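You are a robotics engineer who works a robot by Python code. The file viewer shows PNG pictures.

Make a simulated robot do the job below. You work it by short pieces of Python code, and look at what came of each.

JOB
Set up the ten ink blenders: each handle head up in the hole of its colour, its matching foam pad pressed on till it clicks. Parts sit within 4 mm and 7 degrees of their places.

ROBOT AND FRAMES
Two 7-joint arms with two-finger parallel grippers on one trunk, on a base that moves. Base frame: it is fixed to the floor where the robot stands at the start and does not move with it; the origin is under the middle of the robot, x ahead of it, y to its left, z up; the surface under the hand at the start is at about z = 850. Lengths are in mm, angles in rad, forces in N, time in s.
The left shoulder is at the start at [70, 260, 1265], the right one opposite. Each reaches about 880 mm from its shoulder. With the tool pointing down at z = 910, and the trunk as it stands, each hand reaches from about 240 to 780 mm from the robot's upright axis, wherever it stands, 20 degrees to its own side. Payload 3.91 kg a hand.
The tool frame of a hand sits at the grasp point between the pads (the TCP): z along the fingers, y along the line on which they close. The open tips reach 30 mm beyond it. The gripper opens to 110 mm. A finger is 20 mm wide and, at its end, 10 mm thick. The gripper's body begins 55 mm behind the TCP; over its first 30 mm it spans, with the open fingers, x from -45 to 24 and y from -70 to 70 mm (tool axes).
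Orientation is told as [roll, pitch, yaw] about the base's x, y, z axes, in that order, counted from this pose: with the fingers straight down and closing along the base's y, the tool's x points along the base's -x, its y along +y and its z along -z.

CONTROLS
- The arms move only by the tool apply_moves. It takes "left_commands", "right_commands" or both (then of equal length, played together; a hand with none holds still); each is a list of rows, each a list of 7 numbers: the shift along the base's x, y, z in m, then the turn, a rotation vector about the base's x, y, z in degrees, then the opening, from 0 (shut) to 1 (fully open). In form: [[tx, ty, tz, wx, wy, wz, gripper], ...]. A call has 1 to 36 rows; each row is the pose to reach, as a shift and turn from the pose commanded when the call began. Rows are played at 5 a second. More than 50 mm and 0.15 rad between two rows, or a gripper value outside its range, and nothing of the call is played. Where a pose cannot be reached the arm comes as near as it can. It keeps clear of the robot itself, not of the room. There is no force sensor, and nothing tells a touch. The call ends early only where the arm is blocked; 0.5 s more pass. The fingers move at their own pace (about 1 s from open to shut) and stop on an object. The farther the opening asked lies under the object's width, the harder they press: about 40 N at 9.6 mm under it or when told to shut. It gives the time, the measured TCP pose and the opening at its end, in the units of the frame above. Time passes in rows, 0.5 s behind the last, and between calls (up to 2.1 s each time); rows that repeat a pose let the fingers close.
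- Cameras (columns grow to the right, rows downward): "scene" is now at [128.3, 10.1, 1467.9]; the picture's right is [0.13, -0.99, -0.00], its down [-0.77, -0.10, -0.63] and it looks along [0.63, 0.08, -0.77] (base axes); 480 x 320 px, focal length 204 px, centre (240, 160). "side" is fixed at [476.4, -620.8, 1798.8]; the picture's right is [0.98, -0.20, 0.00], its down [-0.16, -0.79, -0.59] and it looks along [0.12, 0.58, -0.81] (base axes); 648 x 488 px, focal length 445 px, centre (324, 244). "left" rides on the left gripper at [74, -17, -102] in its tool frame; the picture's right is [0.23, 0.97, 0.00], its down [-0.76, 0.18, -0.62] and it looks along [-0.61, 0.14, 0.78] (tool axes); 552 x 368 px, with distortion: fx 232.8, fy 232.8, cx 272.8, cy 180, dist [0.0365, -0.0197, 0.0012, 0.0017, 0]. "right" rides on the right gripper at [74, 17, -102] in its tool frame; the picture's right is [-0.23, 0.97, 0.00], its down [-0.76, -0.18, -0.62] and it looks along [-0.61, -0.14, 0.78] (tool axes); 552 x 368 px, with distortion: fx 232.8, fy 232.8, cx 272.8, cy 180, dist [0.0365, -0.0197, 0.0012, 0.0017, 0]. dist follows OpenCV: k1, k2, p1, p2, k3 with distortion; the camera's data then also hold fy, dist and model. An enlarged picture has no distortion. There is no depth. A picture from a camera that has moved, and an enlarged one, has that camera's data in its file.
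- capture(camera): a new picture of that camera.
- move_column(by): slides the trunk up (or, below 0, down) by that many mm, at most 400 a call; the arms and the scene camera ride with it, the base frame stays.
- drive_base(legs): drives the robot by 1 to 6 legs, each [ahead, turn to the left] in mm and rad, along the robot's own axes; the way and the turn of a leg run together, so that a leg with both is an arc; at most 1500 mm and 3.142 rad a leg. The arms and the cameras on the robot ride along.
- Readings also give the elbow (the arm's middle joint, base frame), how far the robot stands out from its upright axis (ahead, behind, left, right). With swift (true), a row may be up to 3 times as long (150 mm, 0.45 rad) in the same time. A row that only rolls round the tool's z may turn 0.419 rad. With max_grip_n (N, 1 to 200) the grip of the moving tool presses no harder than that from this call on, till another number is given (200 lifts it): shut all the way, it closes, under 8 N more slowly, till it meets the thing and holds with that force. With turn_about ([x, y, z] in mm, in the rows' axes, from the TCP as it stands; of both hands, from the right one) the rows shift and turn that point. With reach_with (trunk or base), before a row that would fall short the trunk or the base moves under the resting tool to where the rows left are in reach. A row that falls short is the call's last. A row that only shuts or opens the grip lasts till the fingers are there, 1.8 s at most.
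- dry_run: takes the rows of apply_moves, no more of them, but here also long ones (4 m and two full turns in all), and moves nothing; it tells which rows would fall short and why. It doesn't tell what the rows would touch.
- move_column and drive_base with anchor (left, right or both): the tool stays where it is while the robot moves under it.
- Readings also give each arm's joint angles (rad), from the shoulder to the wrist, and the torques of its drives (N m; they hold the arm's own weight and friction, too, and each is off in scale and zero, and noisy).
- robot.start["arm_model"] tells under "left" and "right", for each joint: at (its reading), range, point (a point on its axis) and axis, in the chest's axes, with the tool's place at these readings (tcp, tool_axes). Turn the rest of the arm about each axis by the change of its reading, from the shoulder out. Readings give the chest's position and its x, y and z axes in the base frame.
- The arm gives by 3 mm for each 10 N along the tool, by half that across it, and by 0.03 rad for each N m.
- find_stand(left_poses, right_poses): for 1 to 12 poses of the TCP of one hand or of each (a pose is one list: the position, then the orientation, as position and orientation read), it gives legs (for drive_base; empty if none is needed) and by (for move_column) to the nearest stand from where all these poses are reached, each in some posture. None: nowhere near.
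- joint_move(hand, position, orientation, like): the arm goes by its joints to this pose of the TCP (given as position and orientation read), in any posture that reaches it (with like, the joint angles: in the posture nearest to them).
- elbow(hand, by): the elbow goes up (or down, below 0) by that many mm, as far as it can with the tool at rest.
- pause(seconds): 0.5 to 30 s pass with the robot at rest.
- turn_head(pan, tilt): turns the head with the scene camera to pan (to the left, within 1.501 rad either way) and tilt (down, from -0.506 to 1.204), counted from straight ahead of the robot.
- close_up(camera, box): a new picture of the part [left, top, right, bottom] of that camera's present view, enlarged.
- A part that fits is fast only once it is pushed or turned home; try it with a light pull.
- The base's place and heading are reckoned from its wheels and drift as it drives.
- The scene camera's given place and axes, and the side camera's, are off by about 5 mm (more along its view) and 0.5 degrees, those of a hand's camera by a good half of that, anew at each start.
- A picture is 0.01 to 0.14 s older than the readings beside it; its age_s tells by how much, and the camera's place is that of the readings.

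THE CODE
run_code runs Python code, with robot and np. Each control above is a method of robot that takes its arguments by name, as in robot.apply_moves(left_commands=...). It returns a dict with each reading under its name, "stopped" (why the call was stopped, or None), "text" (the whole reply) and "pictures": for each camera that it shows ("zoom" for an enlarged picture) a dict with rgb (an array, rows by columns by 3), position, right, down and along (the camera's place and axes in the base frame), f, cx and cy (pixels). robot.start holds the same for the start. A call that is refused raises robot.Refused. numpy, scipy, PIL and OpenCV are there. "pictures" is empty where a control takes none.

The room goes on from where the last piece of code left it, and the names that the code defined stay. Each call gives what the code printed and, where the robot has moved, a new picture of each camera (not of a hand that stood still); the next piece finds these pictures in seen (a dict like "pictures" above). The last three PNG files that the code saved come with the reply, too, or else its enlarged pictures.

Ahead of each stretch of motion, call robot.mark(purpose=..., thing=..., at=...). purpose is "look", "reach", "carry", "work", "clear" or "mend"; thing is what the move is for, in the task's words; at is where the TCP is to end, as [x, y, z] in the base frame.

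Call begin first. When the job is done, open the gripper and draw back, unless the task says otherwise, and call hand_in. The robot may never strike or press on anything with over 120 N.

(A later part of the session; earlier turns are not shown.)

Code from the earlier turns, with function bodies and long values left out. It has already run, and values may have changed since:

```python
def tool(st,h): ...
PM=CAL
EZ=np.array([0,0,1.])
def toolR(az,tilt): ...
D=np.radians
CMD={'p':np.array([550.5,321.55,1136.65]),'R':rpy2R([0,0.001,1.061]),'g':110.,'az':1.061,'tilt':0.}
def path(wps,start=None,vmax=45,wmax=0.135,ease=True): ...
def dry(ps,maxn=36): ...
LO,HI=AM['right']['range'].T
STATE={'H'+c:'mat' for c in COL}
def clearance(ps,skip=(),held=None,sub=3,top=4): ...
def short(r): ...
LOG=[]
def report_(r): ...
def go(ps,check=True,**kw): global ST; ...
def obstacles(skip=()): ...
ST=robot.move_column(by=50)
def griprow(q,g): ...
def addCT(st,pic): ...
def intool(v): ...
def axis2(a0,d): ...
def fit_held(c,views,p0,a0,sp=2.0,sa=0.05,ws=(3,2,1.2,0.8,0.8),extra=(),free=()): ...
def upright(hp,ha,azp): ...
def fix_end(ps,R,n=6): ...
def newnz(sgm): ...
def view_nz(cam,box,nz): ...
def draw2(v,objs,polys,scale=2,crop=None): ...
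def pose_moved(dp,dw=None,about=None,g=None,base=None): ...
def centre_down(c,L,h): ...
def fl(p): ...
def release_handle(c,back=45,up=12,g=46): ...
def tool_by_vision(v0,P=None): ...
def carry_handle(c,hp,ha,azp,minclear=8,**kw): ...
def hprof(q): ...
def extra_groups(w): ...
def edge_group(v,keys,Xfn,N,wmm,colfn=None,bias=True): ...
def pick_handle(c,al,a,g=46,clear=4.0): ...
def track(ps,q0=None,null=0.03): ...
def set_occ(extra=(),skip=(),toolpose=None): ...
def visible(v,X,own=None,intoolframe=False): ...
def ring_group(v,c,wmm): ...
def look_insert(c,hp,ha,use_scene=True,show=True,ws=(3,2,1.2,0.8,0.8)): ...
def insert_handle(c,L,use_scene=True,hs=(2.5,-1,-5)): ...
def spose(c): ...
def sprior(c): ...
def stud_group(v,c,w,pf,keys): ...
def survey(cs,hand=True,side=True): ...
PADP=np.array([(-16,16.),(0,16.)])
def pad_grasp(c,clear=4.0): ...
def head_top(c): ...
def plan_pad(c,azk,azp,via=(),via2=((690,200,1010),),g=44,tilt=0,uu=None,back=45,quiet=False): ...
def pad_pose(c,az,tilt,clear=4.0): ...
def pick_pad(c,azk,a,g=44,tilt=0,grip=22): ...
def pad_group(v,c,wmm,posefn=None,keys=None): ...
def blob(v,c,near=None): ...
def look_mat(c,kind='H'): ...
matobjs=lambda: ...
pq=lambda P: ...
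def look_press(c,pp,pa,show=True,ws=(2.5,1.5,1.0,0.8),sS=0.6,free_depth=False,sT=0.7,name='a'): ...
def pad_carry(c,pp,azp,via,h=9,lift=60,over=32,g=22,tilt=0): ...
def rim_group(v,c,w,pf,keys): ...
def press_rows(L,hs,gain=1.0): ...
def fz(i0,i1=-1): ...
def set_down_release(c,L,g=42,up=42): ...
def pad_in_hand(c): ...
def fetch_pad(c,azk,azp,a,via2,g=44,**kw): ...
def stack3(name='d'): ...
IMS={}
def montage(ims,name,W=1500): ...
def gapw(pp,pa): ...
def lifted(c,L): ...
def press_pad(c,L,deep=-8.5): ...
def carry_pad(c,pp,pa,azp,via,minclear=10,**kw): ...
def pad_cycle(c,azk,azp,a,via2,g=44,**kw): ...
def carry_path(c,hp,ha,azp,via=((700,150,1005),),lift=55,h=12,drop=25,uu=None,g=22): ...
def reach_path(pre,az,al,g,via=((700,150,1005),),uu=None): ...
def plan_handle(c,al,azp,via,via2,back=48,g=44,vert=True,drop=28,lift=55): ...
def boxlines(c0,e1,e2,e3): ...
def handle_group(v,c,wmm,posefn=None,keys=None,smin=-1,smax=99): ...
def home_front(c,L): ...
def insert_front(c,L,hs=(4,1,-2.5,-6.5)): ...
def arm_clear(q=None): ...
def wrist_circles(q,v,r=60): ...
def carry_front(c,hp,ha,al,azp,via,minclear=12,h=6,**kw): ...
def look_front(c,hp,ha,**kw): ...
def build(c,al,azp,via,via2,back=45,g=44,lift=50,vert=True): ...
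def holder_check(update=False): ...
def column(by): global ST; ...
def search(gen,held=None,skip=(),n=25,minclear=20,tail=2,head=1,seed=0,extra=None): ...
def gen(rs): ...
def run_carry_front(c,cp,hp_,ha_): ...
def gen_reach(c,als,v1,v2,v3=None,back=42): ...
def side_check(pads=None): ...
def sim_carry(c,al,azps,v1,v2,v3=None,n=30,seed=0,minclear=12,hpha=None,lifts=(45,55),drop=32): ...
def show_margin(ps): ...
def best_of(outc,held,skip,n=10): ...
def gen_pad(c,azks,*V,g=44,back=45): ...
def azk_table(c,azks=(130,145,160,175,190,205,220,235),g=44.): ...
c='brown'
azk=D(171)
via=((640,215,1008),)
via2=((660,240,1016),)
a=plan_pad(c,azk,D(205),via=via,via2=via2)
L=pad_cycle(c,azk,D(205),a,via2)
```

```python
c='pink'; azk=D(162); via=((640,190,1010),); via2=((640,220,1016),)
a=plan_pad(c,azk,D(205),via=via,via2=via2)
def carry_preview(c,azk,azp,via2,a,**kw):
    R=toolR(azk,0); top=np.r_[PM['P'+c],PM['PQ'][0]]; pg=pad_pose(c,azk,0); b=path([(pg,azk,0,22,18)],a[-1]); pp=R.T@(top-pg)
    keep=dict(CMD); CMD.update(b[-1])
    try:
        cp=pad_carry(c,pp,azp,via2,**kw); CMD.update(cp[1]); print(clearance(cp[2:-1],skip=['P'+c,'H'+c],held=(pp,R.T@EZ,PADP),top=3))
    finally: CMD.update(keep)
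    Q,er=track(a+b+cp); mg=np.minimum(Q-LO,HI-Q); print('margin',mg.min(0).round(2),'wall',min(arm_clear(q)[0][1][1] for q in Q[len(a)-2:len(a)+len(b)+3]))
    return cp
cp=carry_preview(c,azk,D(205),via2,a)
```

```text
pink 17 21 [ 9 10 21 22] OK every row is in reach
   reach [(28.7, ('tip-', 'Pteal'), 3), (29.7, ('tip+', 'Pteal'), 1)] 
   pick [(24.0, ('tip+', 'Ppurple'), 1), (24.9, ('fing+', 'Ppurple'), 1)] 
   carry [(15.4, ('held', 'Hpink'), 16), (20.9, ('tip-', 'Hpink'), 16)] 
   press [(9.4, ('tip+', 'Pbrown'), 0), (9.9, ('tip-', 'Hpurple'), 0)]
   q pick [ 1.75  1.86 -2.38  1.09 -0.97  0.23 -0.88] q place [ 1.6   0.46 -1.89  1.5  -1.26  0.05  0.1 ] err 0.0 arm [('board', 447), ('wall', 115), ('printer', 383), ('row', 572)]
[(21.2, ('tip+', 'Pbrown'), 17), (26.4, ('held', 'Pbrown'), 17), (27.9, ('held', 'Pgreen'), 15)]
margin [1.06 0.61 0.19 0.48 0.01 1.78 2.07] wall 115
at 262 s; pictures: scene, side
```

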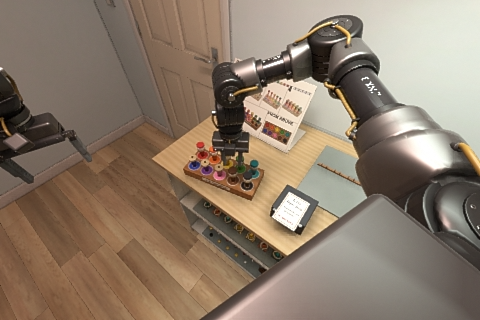

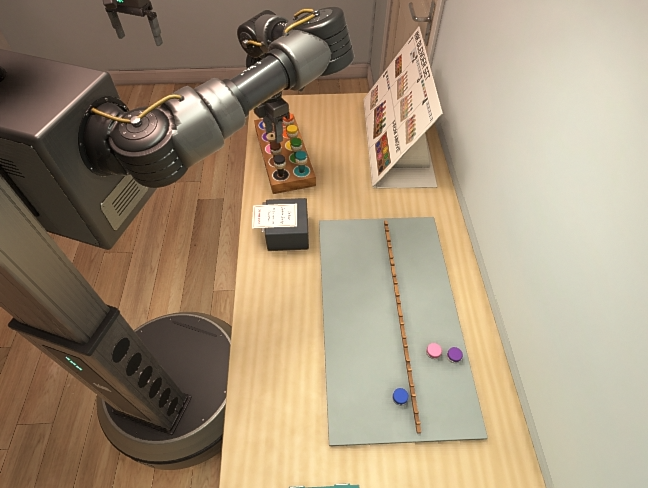

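```python
def press_pad(c,L,deep=-8.5):
    robot.mark(purpose='work',thing=c+' foam pad',at=fl(CMD['p']-[0,0,9])); i0=len(LOG)-1
    go(press_rows(L,(6,3,0))); L=look_press(c,L['pp'],L['pa'],ws=(4,2.5,1.5,1.0,0.8),name='_a'); g0=gapw(L['pp'],L['pa'])[0]
    if not(L['e'][2]<2.8 and np.hypot(*L['e'][:2])<1.3): IMS['_a'].save('a.png'); raise RuntimeError('not on the stud')
    C1=dict(CMD); h1=L['e'][2]; lag=float(np.clip(tool(ST,'right')[0][2]-C1['p'][2],0,2.5))
    go(press_rows(L,(-2.5,-5.5,deep),gain=0)); print('force',fz(i0)); L=look_press(c,L['pp'],L['pa'],sT=1.5,name='_b'); g1=gapw(L['pp'],L['pa'])[0]; assert L['e'][2]<1.2
    go([pose_moved(np.array([0,0,-h1+1+lag]),base=C1),pose_moved(np.array([0,0,6.5-h1+lag]),base=C1)])
    PM['S'+c][2]=-23.5; L=look_press(c,L['pp'],L['pa'],free_depth=True,ws=(3,2,1.2,0.8),name='_c'); g2=gapw(L['pp'],L['pa'])[0]; up=lifted(c,L)
    ims=[IMS[n] for n in('_a','_b','_c')]; ims=[i.crop((250,130,660,620)) for i in ims]+[i.crop((1080,130,1490,620)) for i in ims[2:]]
    montage(ims,'d'); L['holds']=bool(g2<g1+0.3 and g2<1.0 and up>3); print('joint width: set on',g0,'pressed',g1,'pulled',g2,'lifted',round(up,1),'HOLDS',L['holds'])
    return L
L=pad_cycle(c,azk,D(205),a,via2)
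```

```text
t 265.7 stopped None | p [ 797.8 -274.2  941.7] err [0.6 0.4 3.7] [3. 2. 5.] grip 43.6 | q [ 1.36  1.89 -1.99  1.2  -1.01  0.28 -0.83] elbow [ 583. -281. 1315.] chest 1310.1
look pink edges 122 median 0.07 tool by vision - cmd [0.14 1.8  2.75] nz [-2.2 -0.1  0.7  0.2 -1.  -1.9]
t 267.4 stopped None | p [ 797.6 -273.2  893. ] err [0.5 2.5 1.6] [-5. -0.  5.] grip 30.5 | q [ 1.44  1.82 -2.27  1.16 -0.8   0.32 -0.74] elbow [ 600. -264. 1299.] chest 1310.1
pad in tool [-0.23 -0.18 17.75] [ 0.004  0.006 -1.   ] [-0.3  0.8 -0.3  0.4 -0.2 -0.3] 3 120 0.08
carry 21 [(15.4, ('held', 'Hpink'), 17), (20.6, ('tip-', 'Hpink'), 17), (21.0, ('tip+', 'Hpink'), 17)]
t 272.9 stopped None | p [524.1 429.4 980.5] err [1.5 1.1 0.3] [-2.  2.  4.] grip 30.5 | q [ 1.67  0.44 -2.01  1.52 -1.18  0.11  0.14] elbow [ 600.  220. 1332.] chest 1311.5
pad-head [0.56 0.62 9.96] lean pad [ 0.4 -0. ] handle [-0. -0.] depth -28.17 | slip [ 0.18  0.08 -0.29] | tool-cmd [0.53 0.77 0.6 ] nz [-0.5 -0.8 -0.9  1.7 -0.5 -0.7] [(38, 0.2), (68, 0.31), None, (16, 0.03), None, (90, 0.14), (97, 0.06)]
t 273.8 stopped None | p [522.3 427.8 972. ] err [0.2 0.1 1.7] [-4.  3.  3.] grip 30.5 | q [ 1.65  0.44 -2.01  1.52 -1.17  0.1   0.13] elbow [ 601.  223. 1327.] chest 1311.6
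pad-head [ 0.29 -0.27  1.44] lean pad [0.7 0. ] handle [-0.2 -0.3] depth -28.31 | slip [-0.04  0.04  0.08] | tool-cmd [1.22 0.38 1.98] nz [-0.3  1.1  0.1  0.7  0.4  0.6] [(26, 0.16), (59, 0.32), None, None, None, (90, 0.18), (89, 0.07)]
t 274.7 stopped None | p [521.5 428.1 970.3] err [-0.6  0.4 10. ] [ 3. -3.  1.] grip 30.5 | q [ 1.64  0.44 -2.01  1.51 -1.16  0.09  0.13] elbow [ 601.  224. 1322.] chest 1311.2
force 23.8
pad-head [0.01 0.11 0.53] lean pad [ 0.2 -0.1] handle [-1.4 -0.3] depth -28.4 | slip [ 0.09 -0.02 -0.16] | tool-cmd [-0.13  0.57 10.73] nz [ 0.7 -0.7 -0.2  1.4  0.8  0.4] [(28, 0.08), (50, 0.33), None, None, None, (89, 0.16), (99, 0.07)]
t 275.6 stopped None | p [522.4 427.6 976.3] err [ 0.3 -0.1 -0.8] [1. 0. 4.] grip 30.5 | q [ 1.66  0.44 -2.    1.53 -1.18  0.1   0.14] elbow [ 601.  225. 1328.] chest 1311.8
pad-head [0.55 0.3  2.01] lean pad [ 0.6 -0.1] handle [-1.8 -0.3] depth -23.4 | slip [-0.02  0.   -0.05] | tool-cmd [0.12 0.47 0.43] nz [-0.6  0.  -0.7  2.8 -0.2 -2. ] [(28, 0.06), (52, 0.48), None, None, None, (90, 0.22), (90, 0.06)]
joint width: set on 1.27 pressed 0.81 pulled 0.85 lifted 6.5 HOLDS True
t 276.2 stopped None | p [522.4 427.1 970.5] err [-0.2 -1.   0.8] [0. 2. 4.] grip 30.5 | q [ 1.65  0.44 -2.    1.52 -1.17  0.09  0.13] elbow [ 598.  224. 1323.] chest 1311.9
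t 277.9 stopped None | p [ 523.1  428.4 1013. ] err [0.5 0.3 1.3] [2. 3. 3.] grip 41.7 | q [ 1.75  0.45 -2.01  1.57 -1.21  0.16  0.17] elbow [ 602.  217. 1356.] chest 1305.4
at 278 s; pictures: scene, right, side, d.png
```

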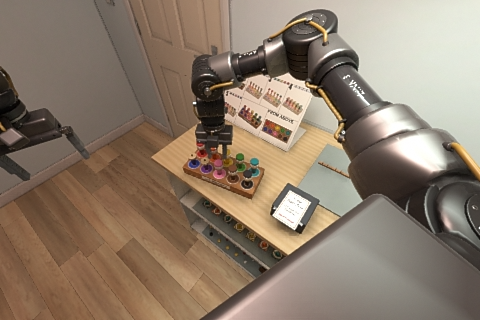

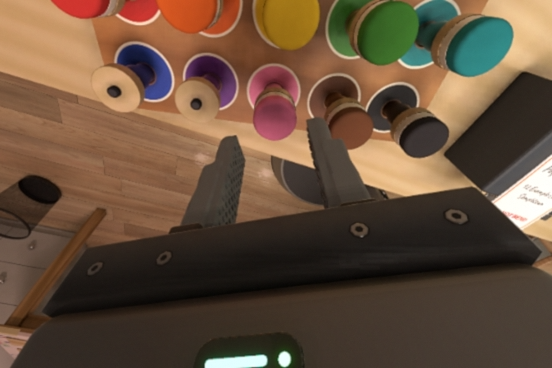

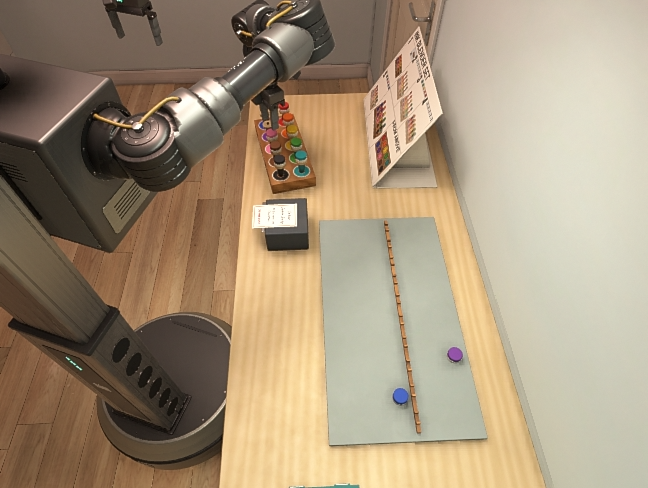

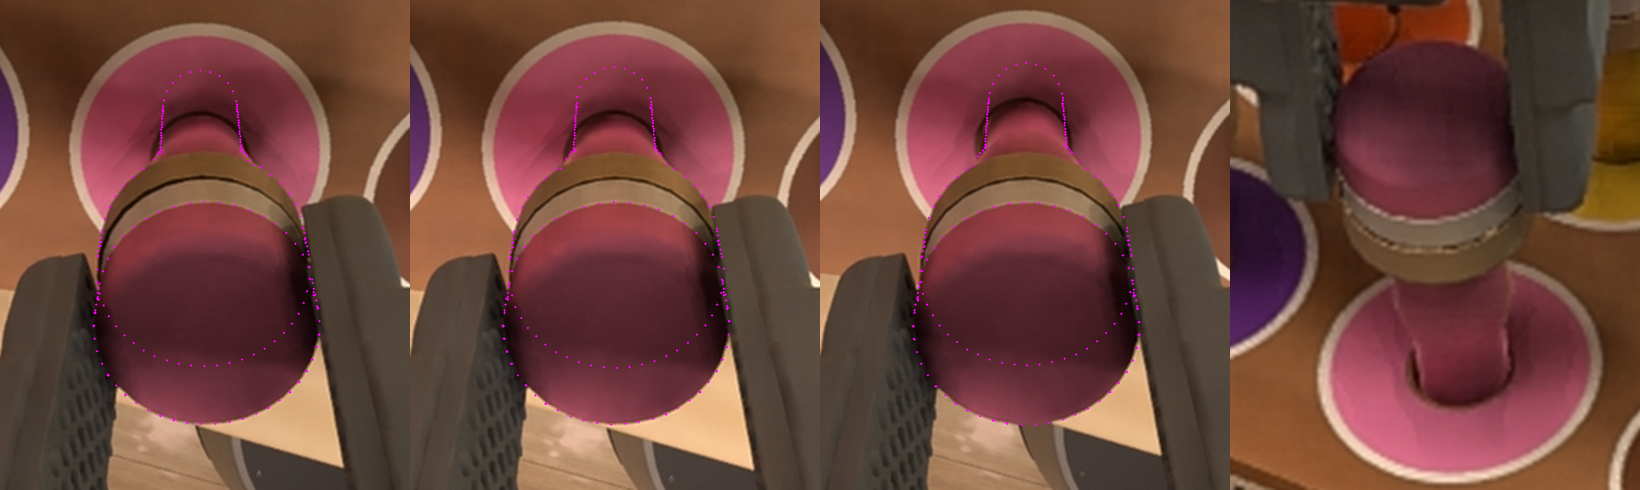

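```python
side_check(); c='purple'
for azk in (130,160,190,205):
    pg=pad_pose(c,D(azk),0); P_=dict(p=pg,R=toolR(D(azk),0),g=44.,az=D(azk),tilt=0); print(azk,[x for x in clearance([P_,P_],skip=['P'+c],sub=0,top=20) if x[1][1]!='mat'][:2])
azk=D(165); via=((640,210,1010),); via2=((640,250,1016),)
a=plan_pad(c,azk,D(205),via=via,via2=via2); cp=carry_preview(c,azk,D(205),via2,a)
```

```text
pad blue [-0.06 -0.08] 117 0.05
pad purple [-0.03 -0.1 ] 117 0.05
130 [(57.1, ('cam', 'wall'), 0), (65.0, ('fing+', 'rail'), 0)]
160 [(33.0, ('cam', 'wall'), 0), (79.8, ('fing+', 'rail'), 0)]
190 [(26.4, ('cam', 'wall'), 0), (75.8, ('fing-', 'rail'), 0)]
205 [(27.7, ('cam', 'wall'), 0), (68.2, ('fing-', 'rail'), 0)]
purple 19 23 [10 11 23 24] OK every row is in reach
   reach [(27.7, ('tip-', 'Pteal'), 4), (28.1, ('tip+', 'Pteal'), 3)] 
   pick [(31.7, ('cam', 'wall'), 1)] 
   carry [(15.4, ('held', 'Hpurple'), 18), (20.8, ('tip+', 'Hpurple'), 18)] 
   press [(9.4, ('tip-', 'Hblue'), 0), (9.8, ('tip+', 'Ppink'), 0)]
   q pick [ 1.58  1.69 -2.56  0.87 -0.72  0.56 -0.8 ] q place [ 1.65  0.29 -2.    1.24 -1.21  0.2   0.03] err 0.2 arm [('board', 435), ('wall', 72), ('printer', 398), ('row', 571)]
[(21.7, ('tip+', 'Ppink'), 19), (26.9, ('held', 'Ppink'), 19), (28.0, ('held', 'Pyellow'), 17)]
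margin [0.97 0.69 0.01 0.5  0.   1.44 1.92] wall 72
at 278 s; pictures: scene, side, 1215_zoom.png, 1216_zoom.png
```

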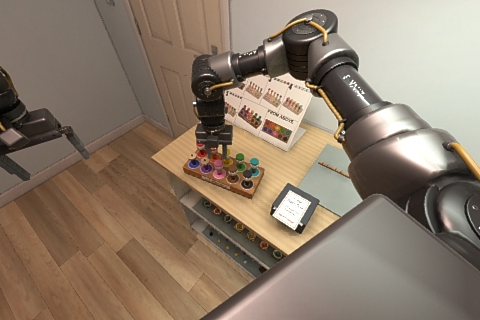

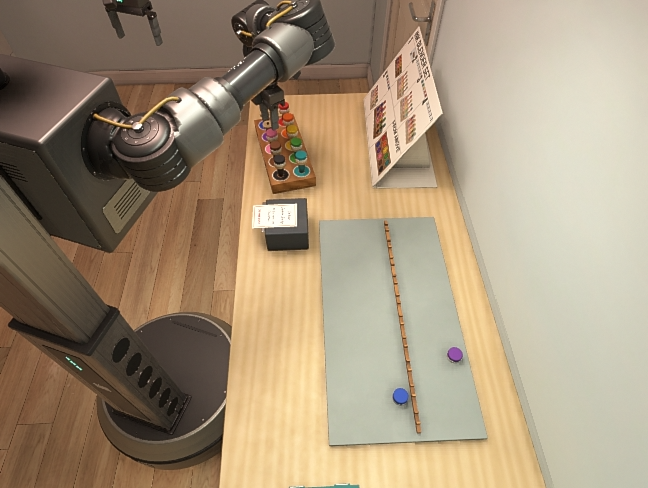

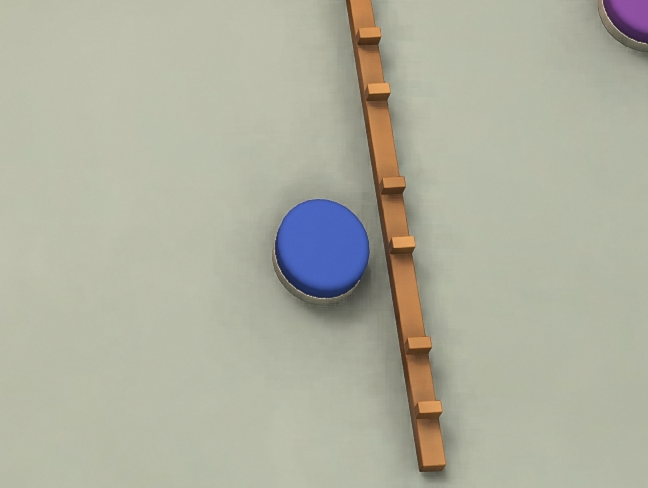

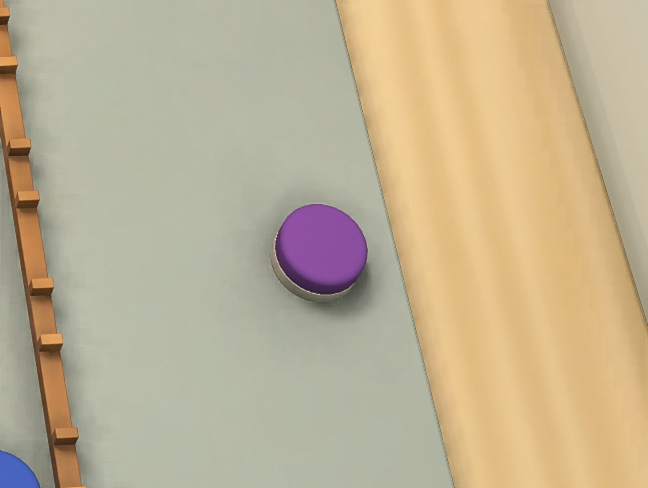

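```python
azk=D(135); via=((625,240,1011),(735,-30,965)); via2=((735,-30,965),(625,250,1016))
a=plan_pad(c,azk,D(205),via=via,via2=via2); cp=carry_preview(c,azk,D(205),via2,a,lift=45); print(short(dry(a)))
pg=pad_pose(c,azk,0); show_margin(a+path([(pg,azk,0,22,18)],a[-1])+cp)
```

```text
purple 19 23 [10 11 23 24] OK every row is in reach
   reach [(28.1, ('tip-', 'Pteal'), 4), (28.3, ('tip+', 'Pteal'), 3)] 
   pick [(52.4, ('cam', 'wall'), 1)] 
   carry [(15.3, ('held', 'Hpurple'), 18), (20.7, ('tip+', 'Hpurple'), 18)] 
   press [(9.4, ('tip-', 'Hblue'), 0), (9.8, ('tip+', 'Ppink'), 0)]
   q pick [ 1.58  1.69 -2.56  0.87 -0.72  0.56 -0.28] q place [ 1.63  0.29 -1.96  1.23 -1.23  0.18  0.02] err 0.0 arm [('board', 436), ('wall', 72), ('printer', 397), ('row', 570)]
[(21.6, ('tip+', 'Ppink'), 19), (26.9, ('held', 'Ppink'), 19), (28.3, ('held', 'Pgreen'), 16)]
margin [1.05 0.68 0.01 0.49 0.01 1.45 2.42] wall 72
OK every row is in reach
[ 534.  409. 1012.] 203 0 [ 1.76  0.51 -2.02  1.63 -1.21  0.14  0.21] 5 0.26
[ 556.  371. 1012.] 199 0 [ 1.77  0.62 -2.03  1.74 -1.21  0.11  0.26] 5 0.26
[ 578.  333. 1011.] 195 0 [ 1.79  0.73 -2.05  1.83 -1.21  0.08  0.29] 5 0.25
[ 598.  294. 1011.] 191 0 [ 1.82  0.84 -2.07  1.9  -1.22  0.05  0.31] 5 0.25
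[ 618.  254. 1011.] 188 0 [ 1.84  0.96 -2.1   1.95 -1.23  0.03  0.32] 5 0.23
[ 637.  215. 1010.] 184 0 [ 1.87  1.08 -2.12  2.   -1.25  0.01  0.31] 5 0.21
[ 654.  174. 1005.] 180 0 [ 1.89  1.2  -2.14  2.02 -1.28 -0.01  0.28] 5 0.19
[671. 134. 998.] 176 0 [ 1.91  1.32 -2.16  2.02 -1.3  -0.04  0.24] 5 0.17
[687.  94. 989.] 172 0 [ 1.91  1.43 -2.16  2.   -1.32 -0.06  0.18] 5 0.14
[702.  54. 980.] 168 0 [ 1.92  1.54 -2.15  1.96 -1.35 -0.08  0.11] 5 0.12
[718.  13. 972.] 164 0 [ 1.9   1.65 -2.13  1.9  -1.37 -0.1   0.02] 5 0.1
[734. -27. 965.] 160 0 [ 1.88  1.73 -2.09  1.83 -1.38 -0.1  -0.07] 5 0.09
[750. -68. 960.] 156 0 [ 1.85  1.8  -2.05  1.73 -1.37 -0.09 -0.16] 5 0.09
[ 766. -108.  955.] 153 0 [ 1.81  1.85 -2.02  1.62 -1.36 -0.07 -0.25] 5 0.11
[ 783. -149.  951.] 149 0 [ 1.76  1.88 -2.    1.49 -1.32 -0.04 -0.34] 5 0.14
[ 799. -190.  947.] 145 0 [ 1.72  1.88 -2.    1.34 -1.28  0.02 -0.42] 5 0.18
[ 815. -231.  943.] 141 0 [ 1.69  1.86 -2.03  1.16 -1.24  0.1  -0.5 ] 5 0.23
[ 831. -271.  940.] 137 0 [ 1.67  1.81 -2.12  0.94 -1.18  0.24 -0.57] 5 0.29
[ 839. -292.  938.] 135 0 [ 1.66  1.76 -2.22  0.82 -1.13  0.36 -0.58] 5 0.34
[ 839. -292.  923.] 135 0 [ 1.68  1.75 -2.34  0.82 -1.04  0.42 -0.52] 3 0.22
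[ 839. -292.  908.] 135 0 [ 1.7   1.72 -2.48  0.83 -0.93  0.48 -0.45] 3 0.09
[ 839. -292.  893.] 135 0 [ 1.58  1.69 -2.56  0.87 -0.72  0.56 -0.28] 3 0.01
[ 839. -292.  915.] 135 0 [ 1.53  1.72 -2.34  0.87 -0.9   0.5  -0.41] 3 0.23
[ 833. -276.  947.] 136 0 [ 1.48  1.8  -2.03  0.96 -1.12  0.32 -0.52] 5 0.35
[ 817. -236.  952.] 140 0 [ 1.49  1.85 -1.93  1.18 -1.17  0.18 -0.45] 5 0.29
[ 801. -196.  955.] 144 0 [ 1.49  1.87 -1.88  1.36 -1.2   0.1  -0.37] 5 0.27
[ 785. -156.  957.] 147 0 [ 1.49  1.86 -1.85  1.51 -1.21  0.05 -0.28] 5 0.25
[ 769. -115.  958.] 151 0 [ 1.48  1.83 -1.83  1.63 -1.23  0.   -0.2 ] 5 0.24
[753. -75. 961.] 154 0 [ 1.47  1.78 -1.8   1.74 -1.25 -0.03 -0.12] 5 0.22
[737. -35. 964.] 158 0 [ 1.47  1.72 -1.78  1.82 -1.27 -0.06 -0.03] 5 0.19
[721.   5. 971.] 162 0 [ 1.47  1.65 -1.75  1.9  -1.31 -0.08  0.05] 5 0.16
[706.  45. 979.] 165 0 [ 1.49  1.57 -1.72  1.95 -1.36 -0.08  0.12] 5 0.11
[691.  84. 989.] 169 0 [ 1.51  1.48 -1.7   1.99 -1.4  -0.08  0.19] 5 0.06
[676. 124. 998.] 172 0 [ 1.54  1.38 -1.69  2.01 -1.44 -0.07  0.25] 5 0.03
[ 660.  163. 1007.] 176 0 [ 1.57  1.27 -1.7   2.   -1.46 -0.05  0.3 ] 5 0.01
[ 644.  203. 1013.] 179 0 [ 1.62  1.16 -1.73  1.98 -1.45 -0.03  0.33] 5 0.01
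[ 628.  243. 1016.] 183 0 [ 1.64  1.04 -1.75  1.94 -1.44 -0.01  0.34] 5 0.03
[ 611.  283. 1016.] 186 0 [ 1.65  0.92 -1.78  1.88 -1.42  0.    0.33] 5 0.05
[ 593.  323. 1016.] 190 0 [ 1.66  0.81 -1.8   1.8  -1.39  0.02  0.3 ] 5 0.07
[ 575.  362. 1016.] 194 0 [ 1.67  0.69 -1.83  1.7  -1.37  0.05  0.26] 5 0.1
[ 557.  401. 1015.] 197 0 [ 1.68  0.57 -1.86  1.59 -1.34  0.09  0.2 ] 5 0.12
[ 539.  441. 1015.] 201 0 [ 1.68  0.45 -1.88  1.45 -1.32  0.13  0.13] 5 0.15
[ 521.  480. 1013.] 204 0 [ 1.68  0.33 -1.92  1.29 -1.3   0.19  0.04] 5 0.17
[517. 487. 993.] 205 0 [ 1.65  0.3  -1.95  1.24 -1.26  0.18  0.02] 5 0.21
[517. 487. 980.] 205 0 [ 1.63  0.29 -1.96  1.23 -1.23  0.18  0.02] 5 0.23
at 278 s; pictures: scene, side
```

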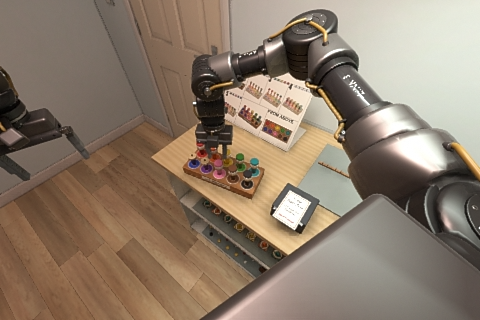

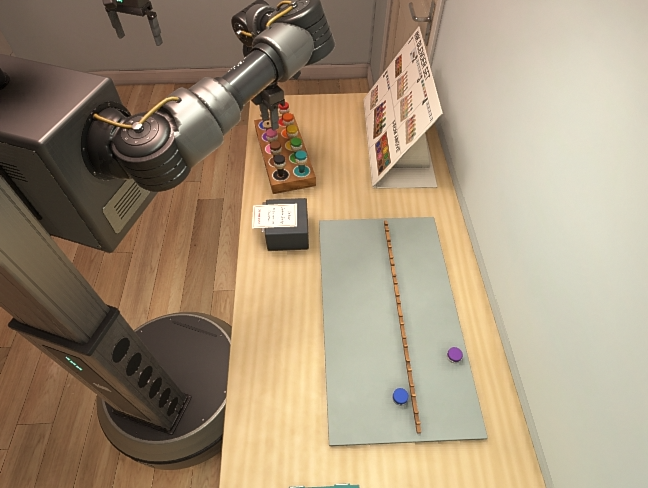

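```python
L=pad_cycle(c,azk,D(205),a,via2,lift=45)
```

```text
t 282.2 stopped None | p [ 839.3 -289.3  938.8] err [0.1 2.5 0.8] [-3.  3.  7.] grip 43.6 | q [ 1.48  1.74 -2.17  0.87 -1.02  0.44 -0.48] elbow [ 618. -241. 1297.] chest 1309.7
look purple edges 123 median 0.05 tool by vision - cmd [0.34 4.96 0.6 ] nz [-0.6  0.6  0.9 -0.7 -0.6 -0.2]
Traceback (most recent call last):
  File "code69", line 20, in pad_cycle
    L=fetch_pad(c,azk,azp,a,via2,g,**kw)
  File "code64", line 15, in fetch_pad
    pick_pad(c,azk,a,g); pp,pa=pad_in_hand(c); return carry_pad(c,pp,pa,azp,via2,**kw)
    ~~~~~~~~^^^^^^^^^^^
  File "code53", line 4, in pick_pad
    v,e=look_mat(c,'P')
        ~~~~~~~~^^^^^^^
  File "code56", line 14, in look_mat
    assert len(r_)>30 and np.median(np.abs(r_))<0.3 and np.linalg.norm(pt-CMD['p'])<5
           ^^^^^^^^^^^^^^^^^^^^^^^^^^^^^^^^^^^^^^^^^^^^^^^^^^^^^^^^^^^^^^^^^^^^^^^^^^
AssertionError
at 282 s; pictures: scene, right, side, 1224_zoom.png
```

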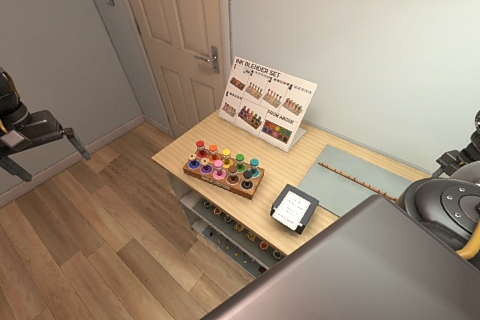

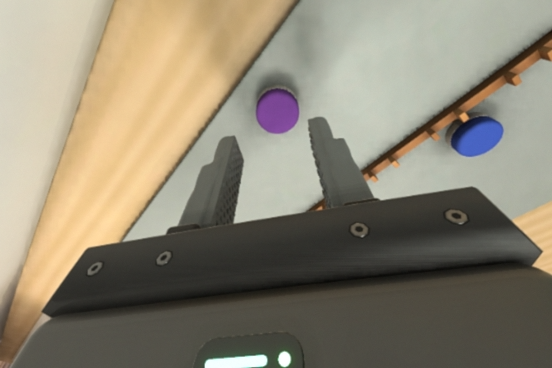

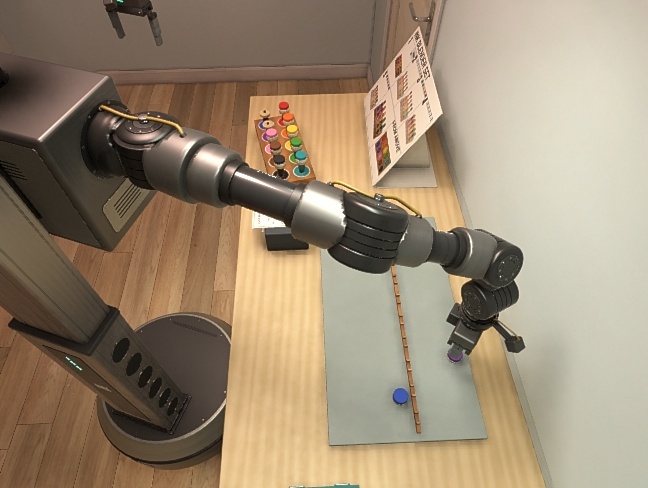

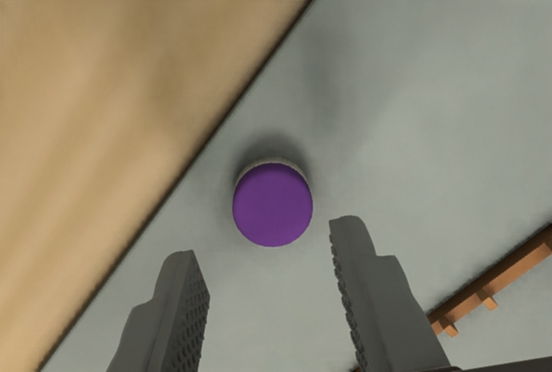

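```python
e=np.array([0.34,4.96,0.6]); pg=pad_pose(c,azk,0)
b=path([(pg-0.7*e,azk,0,44,16)]); go(b+[b[-1]]+griprow(b[-1],22))
assert 27<ST['right_grip_width']<33
STATE['P'+c]='held'; pp,pa=pad_in_hand(c)
L=carry_pad(c,pp,pa,D(205),via2,lift=45); IMS['_e'].save('a.png')
```

```text
t 283.9 stopped None | p [ 838.1 -293.6  892.7] err [-0.8  1.7  0.1] [-0. -3. -1.] grip 30.6 | q [ 1.54  1.67 -2.58  0.88 -0.65  0.58 -0.23] elbow [ 631. -224. 1283.] chest 1309.7
pad in tool [ 0.24 -0.08 18.66] [ 0.001 -0.001 -1.   ] [-0.8  0.8  1.  -0.4 -2.1  0.3] 2 122 0.06
carry 23 [(15.2, ('held', 'Hpurple'), 19), (21.3, ('tip+', 'Hpurple'), 19), (21.5, ('tip-', 'Hpurple'), 19)]
t 289.0 stopped None | p [517.2 486.  981.5] err [-0.1 -0.5  0.3] [-1.  2. -3.] grip 30.6 | q [ 1.65  0.28 -2.03  1.24 -1.18  0.21  0.04] elbow [ 559.  266. 1326.] chest 1312.3
pad-head [ 1.43 -1.67  9.38] lean pad [0.4 0.1] handle [-0.4  0.5] depth -28.13 | slip [-0.11 -0.01  0.2 ] | tool-cmd [ 1.49 -1.19  0.55] nz [-0.3 -1.1  0.1  1.4  0.5 -3.1] [(21, 0.06), (55, 0.21), None, None, None, (85, 0.13), (62, 0.04)]
at 289 s; pictures: scene, right, side, a.png
```

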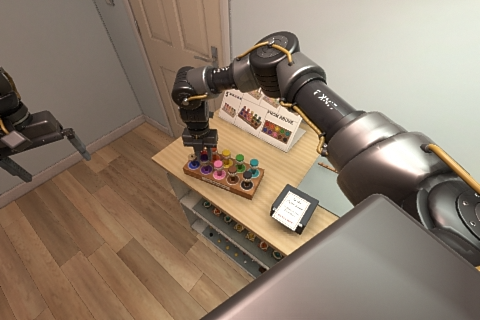

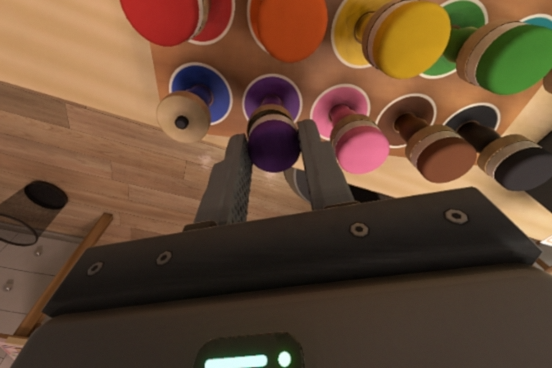

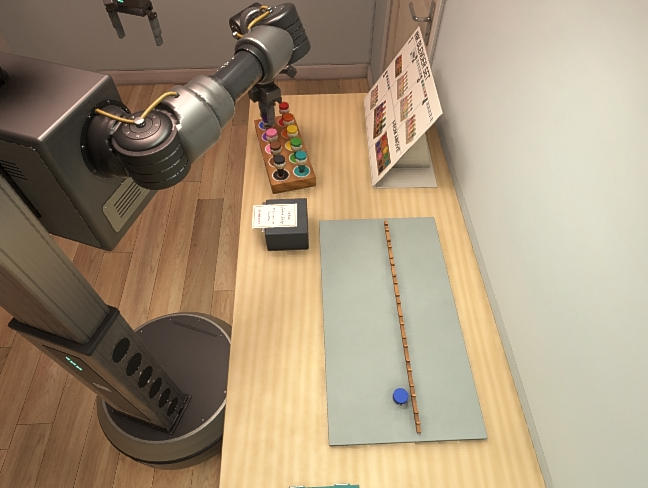

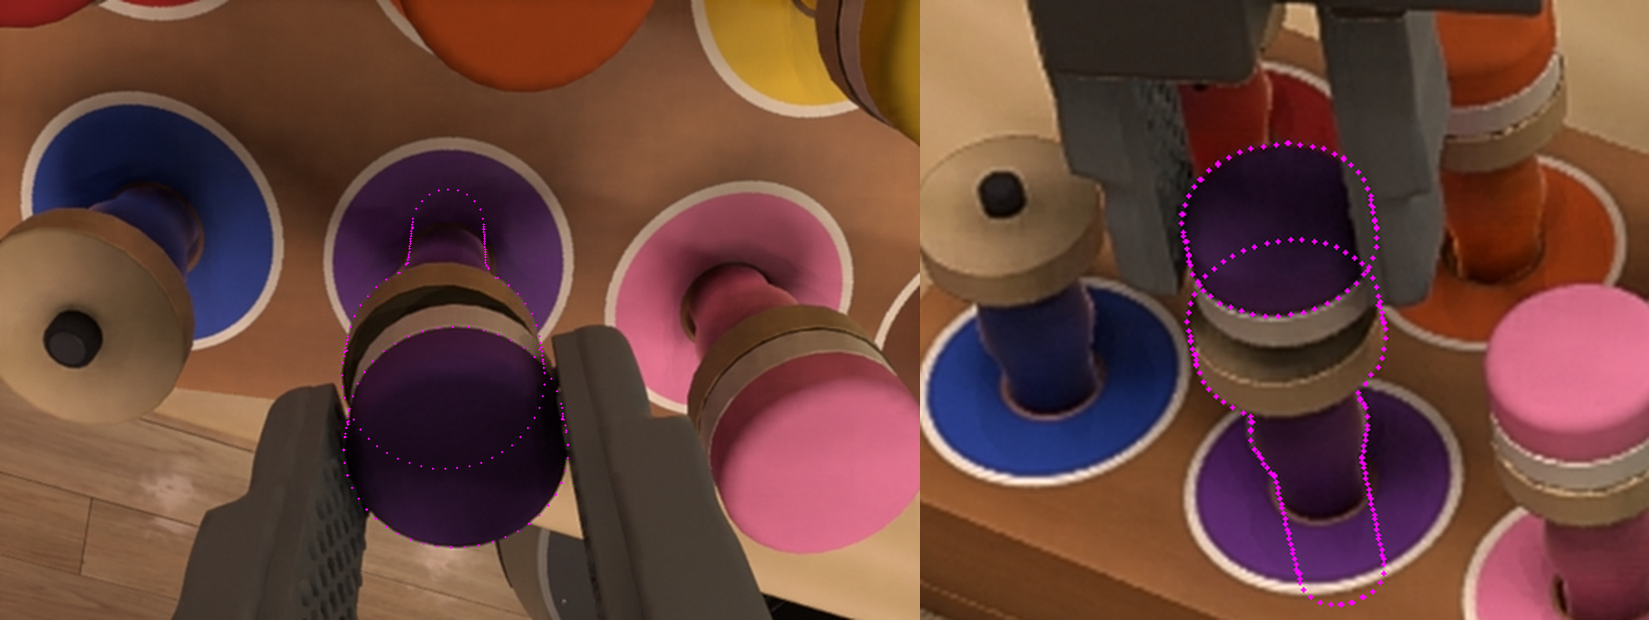

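```python
L=press_pad(c,L)
if L['holds']: set_down_release(c,L)
```

```text
t 290.1 stopped None | p [516.3 486.  971.7] err [ 0.4 -2.2 -0.1] [-2.  0. -5.] grip 30.6 | q [ 1.63  0.27 -2.03  1.22 -1.17  0.21  0.04] elbow [ 555.  268. 1323.] chest 1310.8
pad-head [0.13 0.09 0.49] lean pad [0.3 0.3] handle [-1.   0.7] depth -28.13 | slip [-0.   -0.    0.04] | tool-cmd [ 0.91 -0.58  1.08] nz [ 1.  -0.1 -0.7  1.2 -1.5 -0.6] [(20, 0.08), (40, 0.26), None, None, None, (84, 0.1), (69, 0.03)]
t 291.0 stopped None | p [515.8 486.3 971.3] err [-0.1 -1.9  8.5] [-1. -4. -2.] grip 30.6 | q [ 1.63  0.26 -2.04  1.21 -1.17  0.21  0.03] elbow [ 554.  271. 1320.] chest 1312.1
force 20.1
pad-head [0.07 0.11 0.42] lean pad [0.3 0.1] handle [-1.3  0.6] depth -28.23 | slip [-0.02 -0.02  0.02] | tool-cmd [ 0.62 -0.52  9.91] nz [ 0.6 -0.2 -0.2  0.9  0.1  0.2] [(20, 0.12), (42, 0.25), None, None, None, (84, 0.15), (71, 0.03)]
t 291.8 stopped None | p [517.6 488.8 977.4] err [ 1.7  0.6 -0.4] [-6. -2. -4.] grip 30.6 | q [ 1.64  0.27 -2.03  1.22 -1.18  0.22  0.03] elbow [ 553.  267. 1325.] chest 1309.8
pad-head [0.61 0.26 1.97] lean pad [0.4 0.5] handle [-1.8  0.8] depth -23.95 | slip [ 0.03  0.04 -0.09] | tool-cmd [0.57 0.14 0.62] nz [ 1.  -0.3  1.   0.5 -0.1 -2.4] [(14, 0.04), (49, 0.43), None, None, None, (85, 0.1), (68, 0.04)]
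joint width: set on 0.78 pressed 0.74 pulled 0.79 lifted 5.9 HOLDS True
t 292.6 stopped None | p [517.8 486.7 973.1] err [ 0.5 -0.4  2.1] [-3.  5. -2.] grip 30.6 | q [ 1.63  0.28 -2.03  1.22 -1.17  0.21  0.03] elbow [ 557.  267. 1318.] chest 1311.5
t 293.9 stopped None | p [ 516.6  486.6 1011.9] err [-0.7 -0.5 -1.1] [ 3. -3. -2.] grip 41.7 | q [ 1.7   0.3  -2.    1.28 -1.23  0.22  0.05] elbow [ 563.  260. 1345.] chest 1311.5
at 294 s; pictures: scene, right, side, d.png
```

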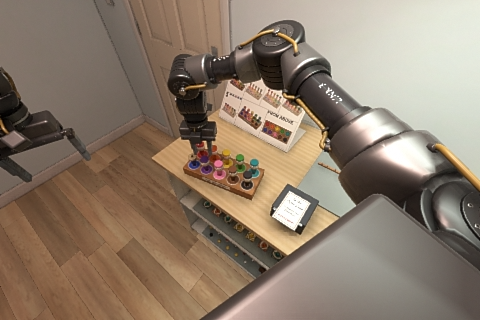

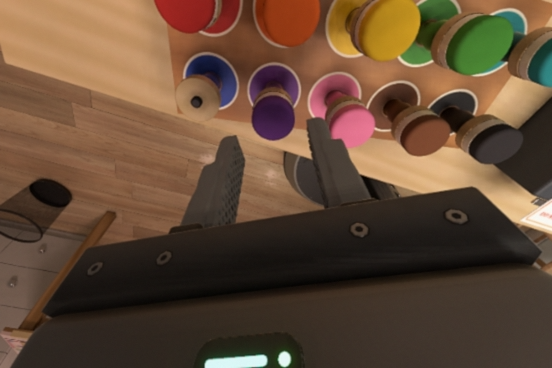

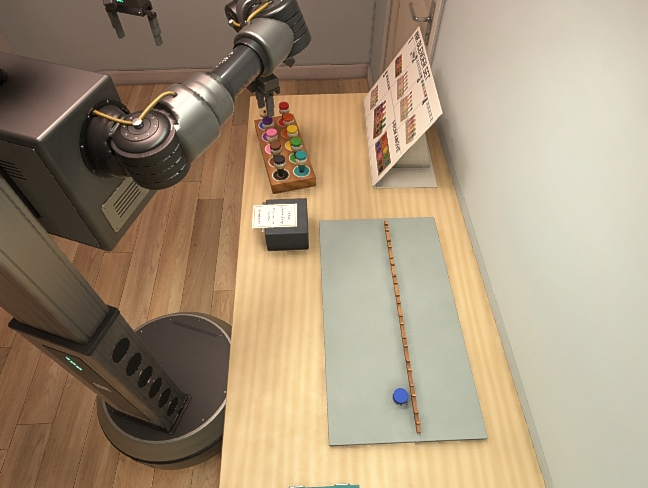

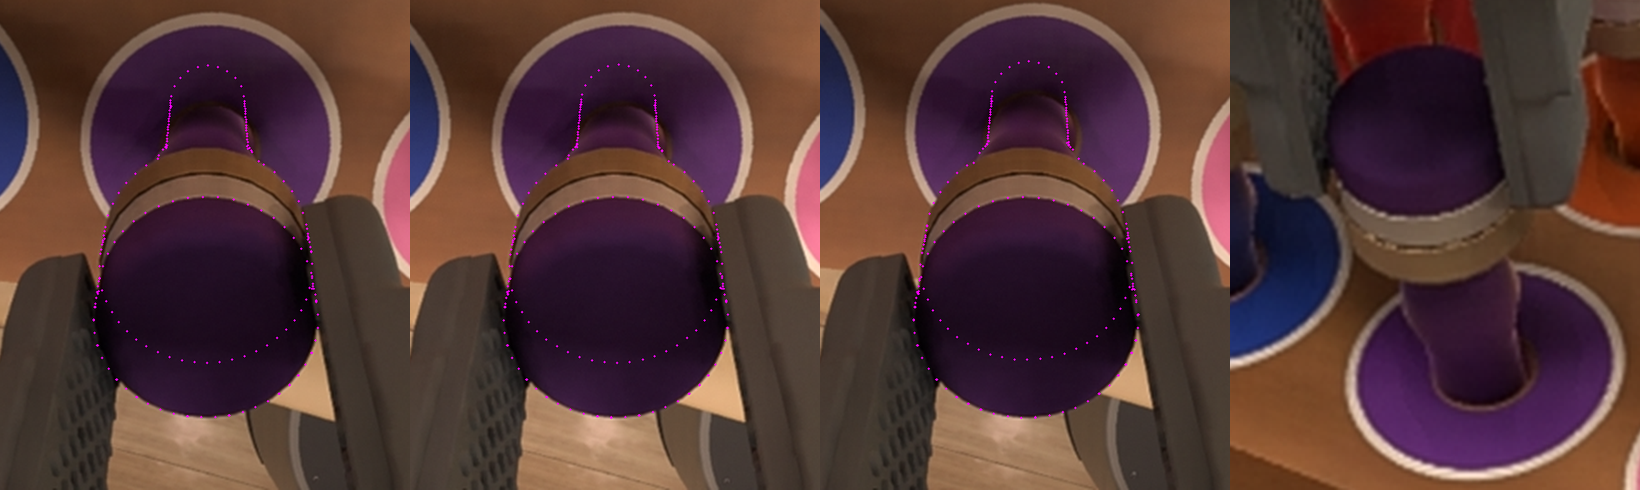

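```python
side_check(); c='blue'; azk_table(c,(160,165,171,177,183),g=44.)
azk=D(171); via=((610,230,1011),(665,-40,968)); via2=((665,-40,968),(610,240,1016))
a=plan_pad(c,azk,D(205),via=via,via2=via2); cp=carry_preview(c,azk,D(205),via2,a,lift=50); print(short(dry(a)))
pg=pad_pose(c,azk,0); show_margin((a+path([(pg,azk,0,22,18)],a[-1])+cp)[::2]+cp[-2:])
```

```text
pad blue [-0.06 -0.07] 117 0.06
blue 160 [(7.6, ('tip-', 'rail'), 0), (13.4, ('fing-', 'rail'), 0)]
blue 165 [(10.1, ('tip-', 'rail'), 0), (14.5, ('fing-', 'rail'), 0)]
blue 171 [(13.3, ('tip-', 'rail'), 0), (14.0, ('tip+', 'rail'), 0)]
blue 177 [(10.9, ('tip+', 'rail'), 0), (14.9, ('fing+', 'rail'), 0)]
blue 183 [(7.6, ('tip+', 'rail'), 0), (13.4, ('fing+', 'rail'), 0)]
blue 21 25 [11 12 25 26] OK every row is in reach
   reach [(28.5, ('tip-', 'Pteal'), 5), (29.1, ('tip+', 'Pteal'), 4)] 
   pick [(13.3, ('tip-', 'rail'), 1), (14.0, ('tip+', 'rail'), 1)] 
   carry [(15.2, ('held', 'Hblue'), 20), (20.8, ('tip+', 'Hblue'), 20)] 
   press [(9.6, ('tip+', 'Ppurple'), 0), (13.5, ('fing+', 'Ppurple'), 0)]
   q pick [ 1.62  2.19 -2.2   1.32 -0.99  0.11 -1.18] q place [ 1.59  0.07 -2.04  0.8  -1.23  0.34 -0.17] err 0.0 arm [('board', 561), ('wall', 204), ('printer', 412), ('row', 627)]
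[(21.3, ('tip+', 'Ppurple'), 21), (26.6, ('held', 'Ppurple'), 21), (28.1, ('held', 'Ppink'), 18)]
margin [1.09 0.33 0.37 0.34 0.01 1.67 1.82] wall 204
OK every row is in reach
[ 526.  467. 1013.] 204 0 [ 1.71  0.36 -2.    1.36 -1.23  0.2   0.08] 5 0.24
[ 559.  386. 1013.] 201 0 [ 1.73  0.59 -1.99  1.66 -1.23  0.11  0.18] 5 0.23
[ 588.  304. 1012.] 197 0 [ 1.77  0.82 -2.02  1.88 -1.24  0.04  0.23] 5 0.22
[ 613.  220. 1011.] 194 0 [ 1.81  1.05 -2.06  2.05 -1.27 -0.02  0.22] 5 0.2
[ 633.  136. 1001.] 191 0 [ 1.84  1.3  -2.1   2.15 -1.31 -0.08  0.13] 5 0.16
[650.  52. 984.] 187 0 [ 1.86  1.56 -2.11  2.17 -1.35 -0.14 -0.05] 5 0.11
[664. -33. 969.] 184 0 [ 1.84  1.82 -2.07  2.11 -1.4  -0.18 -0.28] 5 0.07
[ 675. -119.  959.] 180 0 [ 1.78  2.03 -1.99  2.   -1.4  -0.18 -0.54] 5 0.06
[ 684. -206.  950.] 177 0 [ 1.72  2.18 -1.94  1.82 -1.34 -0.14 -0.81] 5 0.12
[ 692. -293.  943.] 174 0 [ 1.66  2.25 -1.95  1.58 -1.27 -0.06 -1.06] 5 0.2
[ 695. -358.  938.] 171 0 [ 1.63  2.26 -1.98  1.36 -1.21  0.04 -1.23] 5 0.26
[ 695. -358.  908.] 171 0 [ 1.69  2.24 -2.09  1.32 -1.14  0.03 -1.25] 2 0.33
[ 695. -358.  915.] 171 0 [ 1.66  2.24 -2.07  1.33 -1.14  0.04 -1.24] 2 0.33
[ 691. -303.  955.] 173 0 [ 1.57  2.25 -1.91  1.59 -1.23 -0.01 -1.05] 5 0.24
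[ 683. -216.  959.] 176 0 [ 1.58  2.17 -1.9   1.83 -1.26 -0.09 -0.8 ] 5 0.21
[ 675. -130.  962.] 179 0 [ 1.58  2.03 -1.91  2.   -1.28 -0.14 -0.54] 5 0.19
[666. -44. 968.] 183 0 [ 1.59  1.82 -1.9   2.11 -1.3  -0.16 -0.29] 5 0.17
[653.  40. 982.] 186 0 [ 1.6   1.6  -1.86  2.16 -1.35 -0.15 -0.06] 5 0.12
[ 637.  123. 1001.] 189 0 [ 1.63  1.36 -1.83  2.15 -1.4  -0.1   0.12] 5 0.07
[ 618.  207. 1014.] 192 0 [ 1.66  1.12 -1.82  2.07 -1.4  -0.04  0.22] 5 0.06
[ 596.  290. 1016.] 195 0 [ 1.67  0.89 -1.83  1.9  -1.37 -0.    0.23] 5 0.09
[ 571.  373. 1016.] 198 0 [ 1.67  0.66 -1.85  1.67 -1.34  0.06  0.17] 5 0.12
[ 544.  456. 1015.] 202 0 [ 1.66  0.42 -1.89  1.36 -1.32  0.14  0.06] 5 0.15
[ 516.  537. 1013.] 205 0 [ 1.64  0.12 -1.98  0.88 -1.3   0.31 -0.15] 5 0.17
[513. 544. 980.] 205 0 [ 1.59  0.07 -2.03  0.79 -1.25  0.33 -0.18] 5 0.22
[513. 544. 993.] 205 0 [ 1.61  0.08 -2.03  0.81 -1.26  0.33 -0.17] 5 0.21
[513. 544. 980.] 205 0 [ 1.59  0.07 -2.04  0.8  -1.24  0.34 -0.17] 5 0.23
at 294 s; pictures: scene, side, 1260_zoom.png
```

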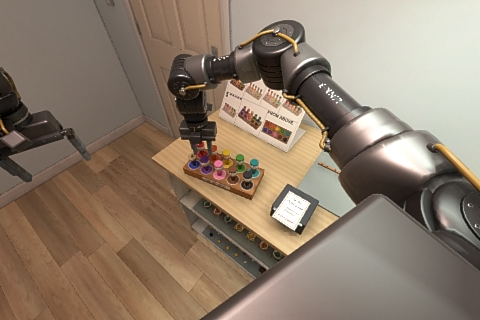

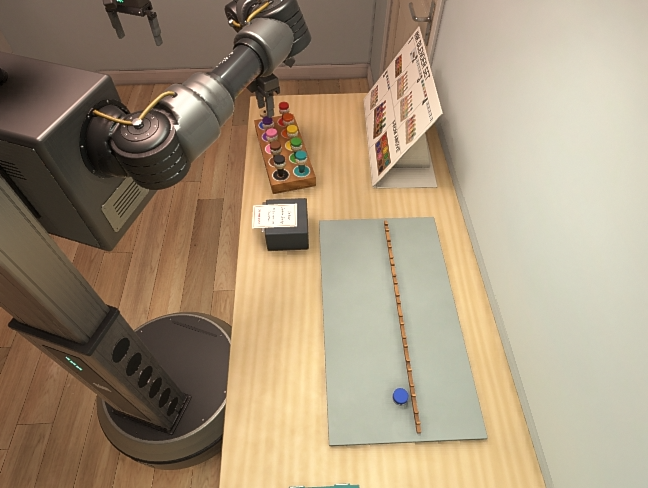

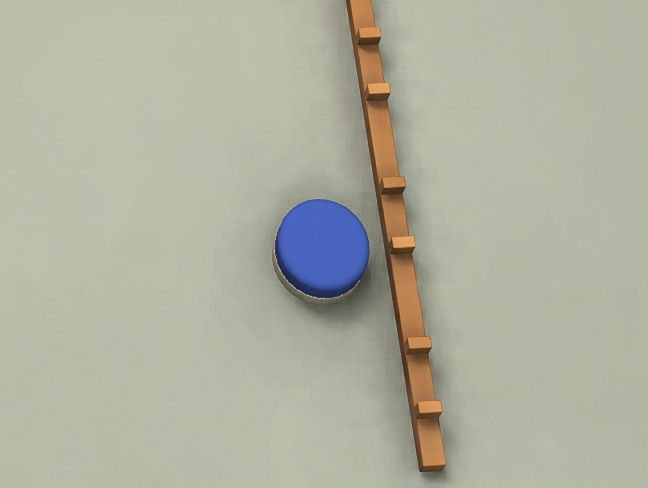

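```python
L=fetch_pad(c,azk,D(205),a,via2,lift=50); IMS['_e'].save('a.png')
```

```text
t 298.7 stopped None | p [ 694.3 -357.8  939.2] err [-0.7  0.1  1.2] [-1.  0.  1.] grip 43.9 | q [ 1.44  2.21 -2.05  1.42 -1.    0.17 -1.12] elbow [ 491. -353. 1323.] chest 1310.6
look blue edges 123 median 0.04 tool by vision - cmd [-0.64  0.95  0.99] nz [-0.5 -0.7  0.   0.6 -0.4 -0.1]
t 300.4 stopped None | p [ 694.8 -359.8  893.2] err [-0.5 -1.3  0.8] [-2.  1.  1.] grip 30.6 | q [ 1.56  2.17 -2.21  1.33 -0.94  0.15 -1.15] elbow [ 498. -350. 1289.] chest 1307.4
pad in tool [-0.12 -0.13 18.15] [-0. -0. -1.] [ 0.   0.  -0.1  0.1 -0.1 -0.1] 1 93 0.06
carry 25 [(15.1, ('held', 'Hblue'), 21), (20.8, ('tip-', 'Hblue'), 21), (20.9, ('tip+', 'Hblue'), 21)]
t 305.9 stopped None | p [513.4 545.8 980. ] err [-0.2  1.6 -0.6] [ 3.  0. -4.] grip 30.6 | q [ 1.61  0.06 -2.11  0.81 -1.19  0.39 -0.13] elbow [ 491.  311. 1310.] chest 1308.1
pad-head [0.91 1.09 8.36] lean pad [ 0.1 -0. ] handle [-0.1  0.5] depth -28.14 | slip [-0.12  0.06  0.2 ] | tool-cmd [ 1.28  1.67 -0.49] nz [ 0.4 -1.3  0.2  1.1 -0.6 -1.1] [(16, 0.18), (42, 0.21), None, (10, 0.06), None, (71, 0.08), (51, 0.04)]
at 306 s; pictures: scene, right, side, a.png
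```

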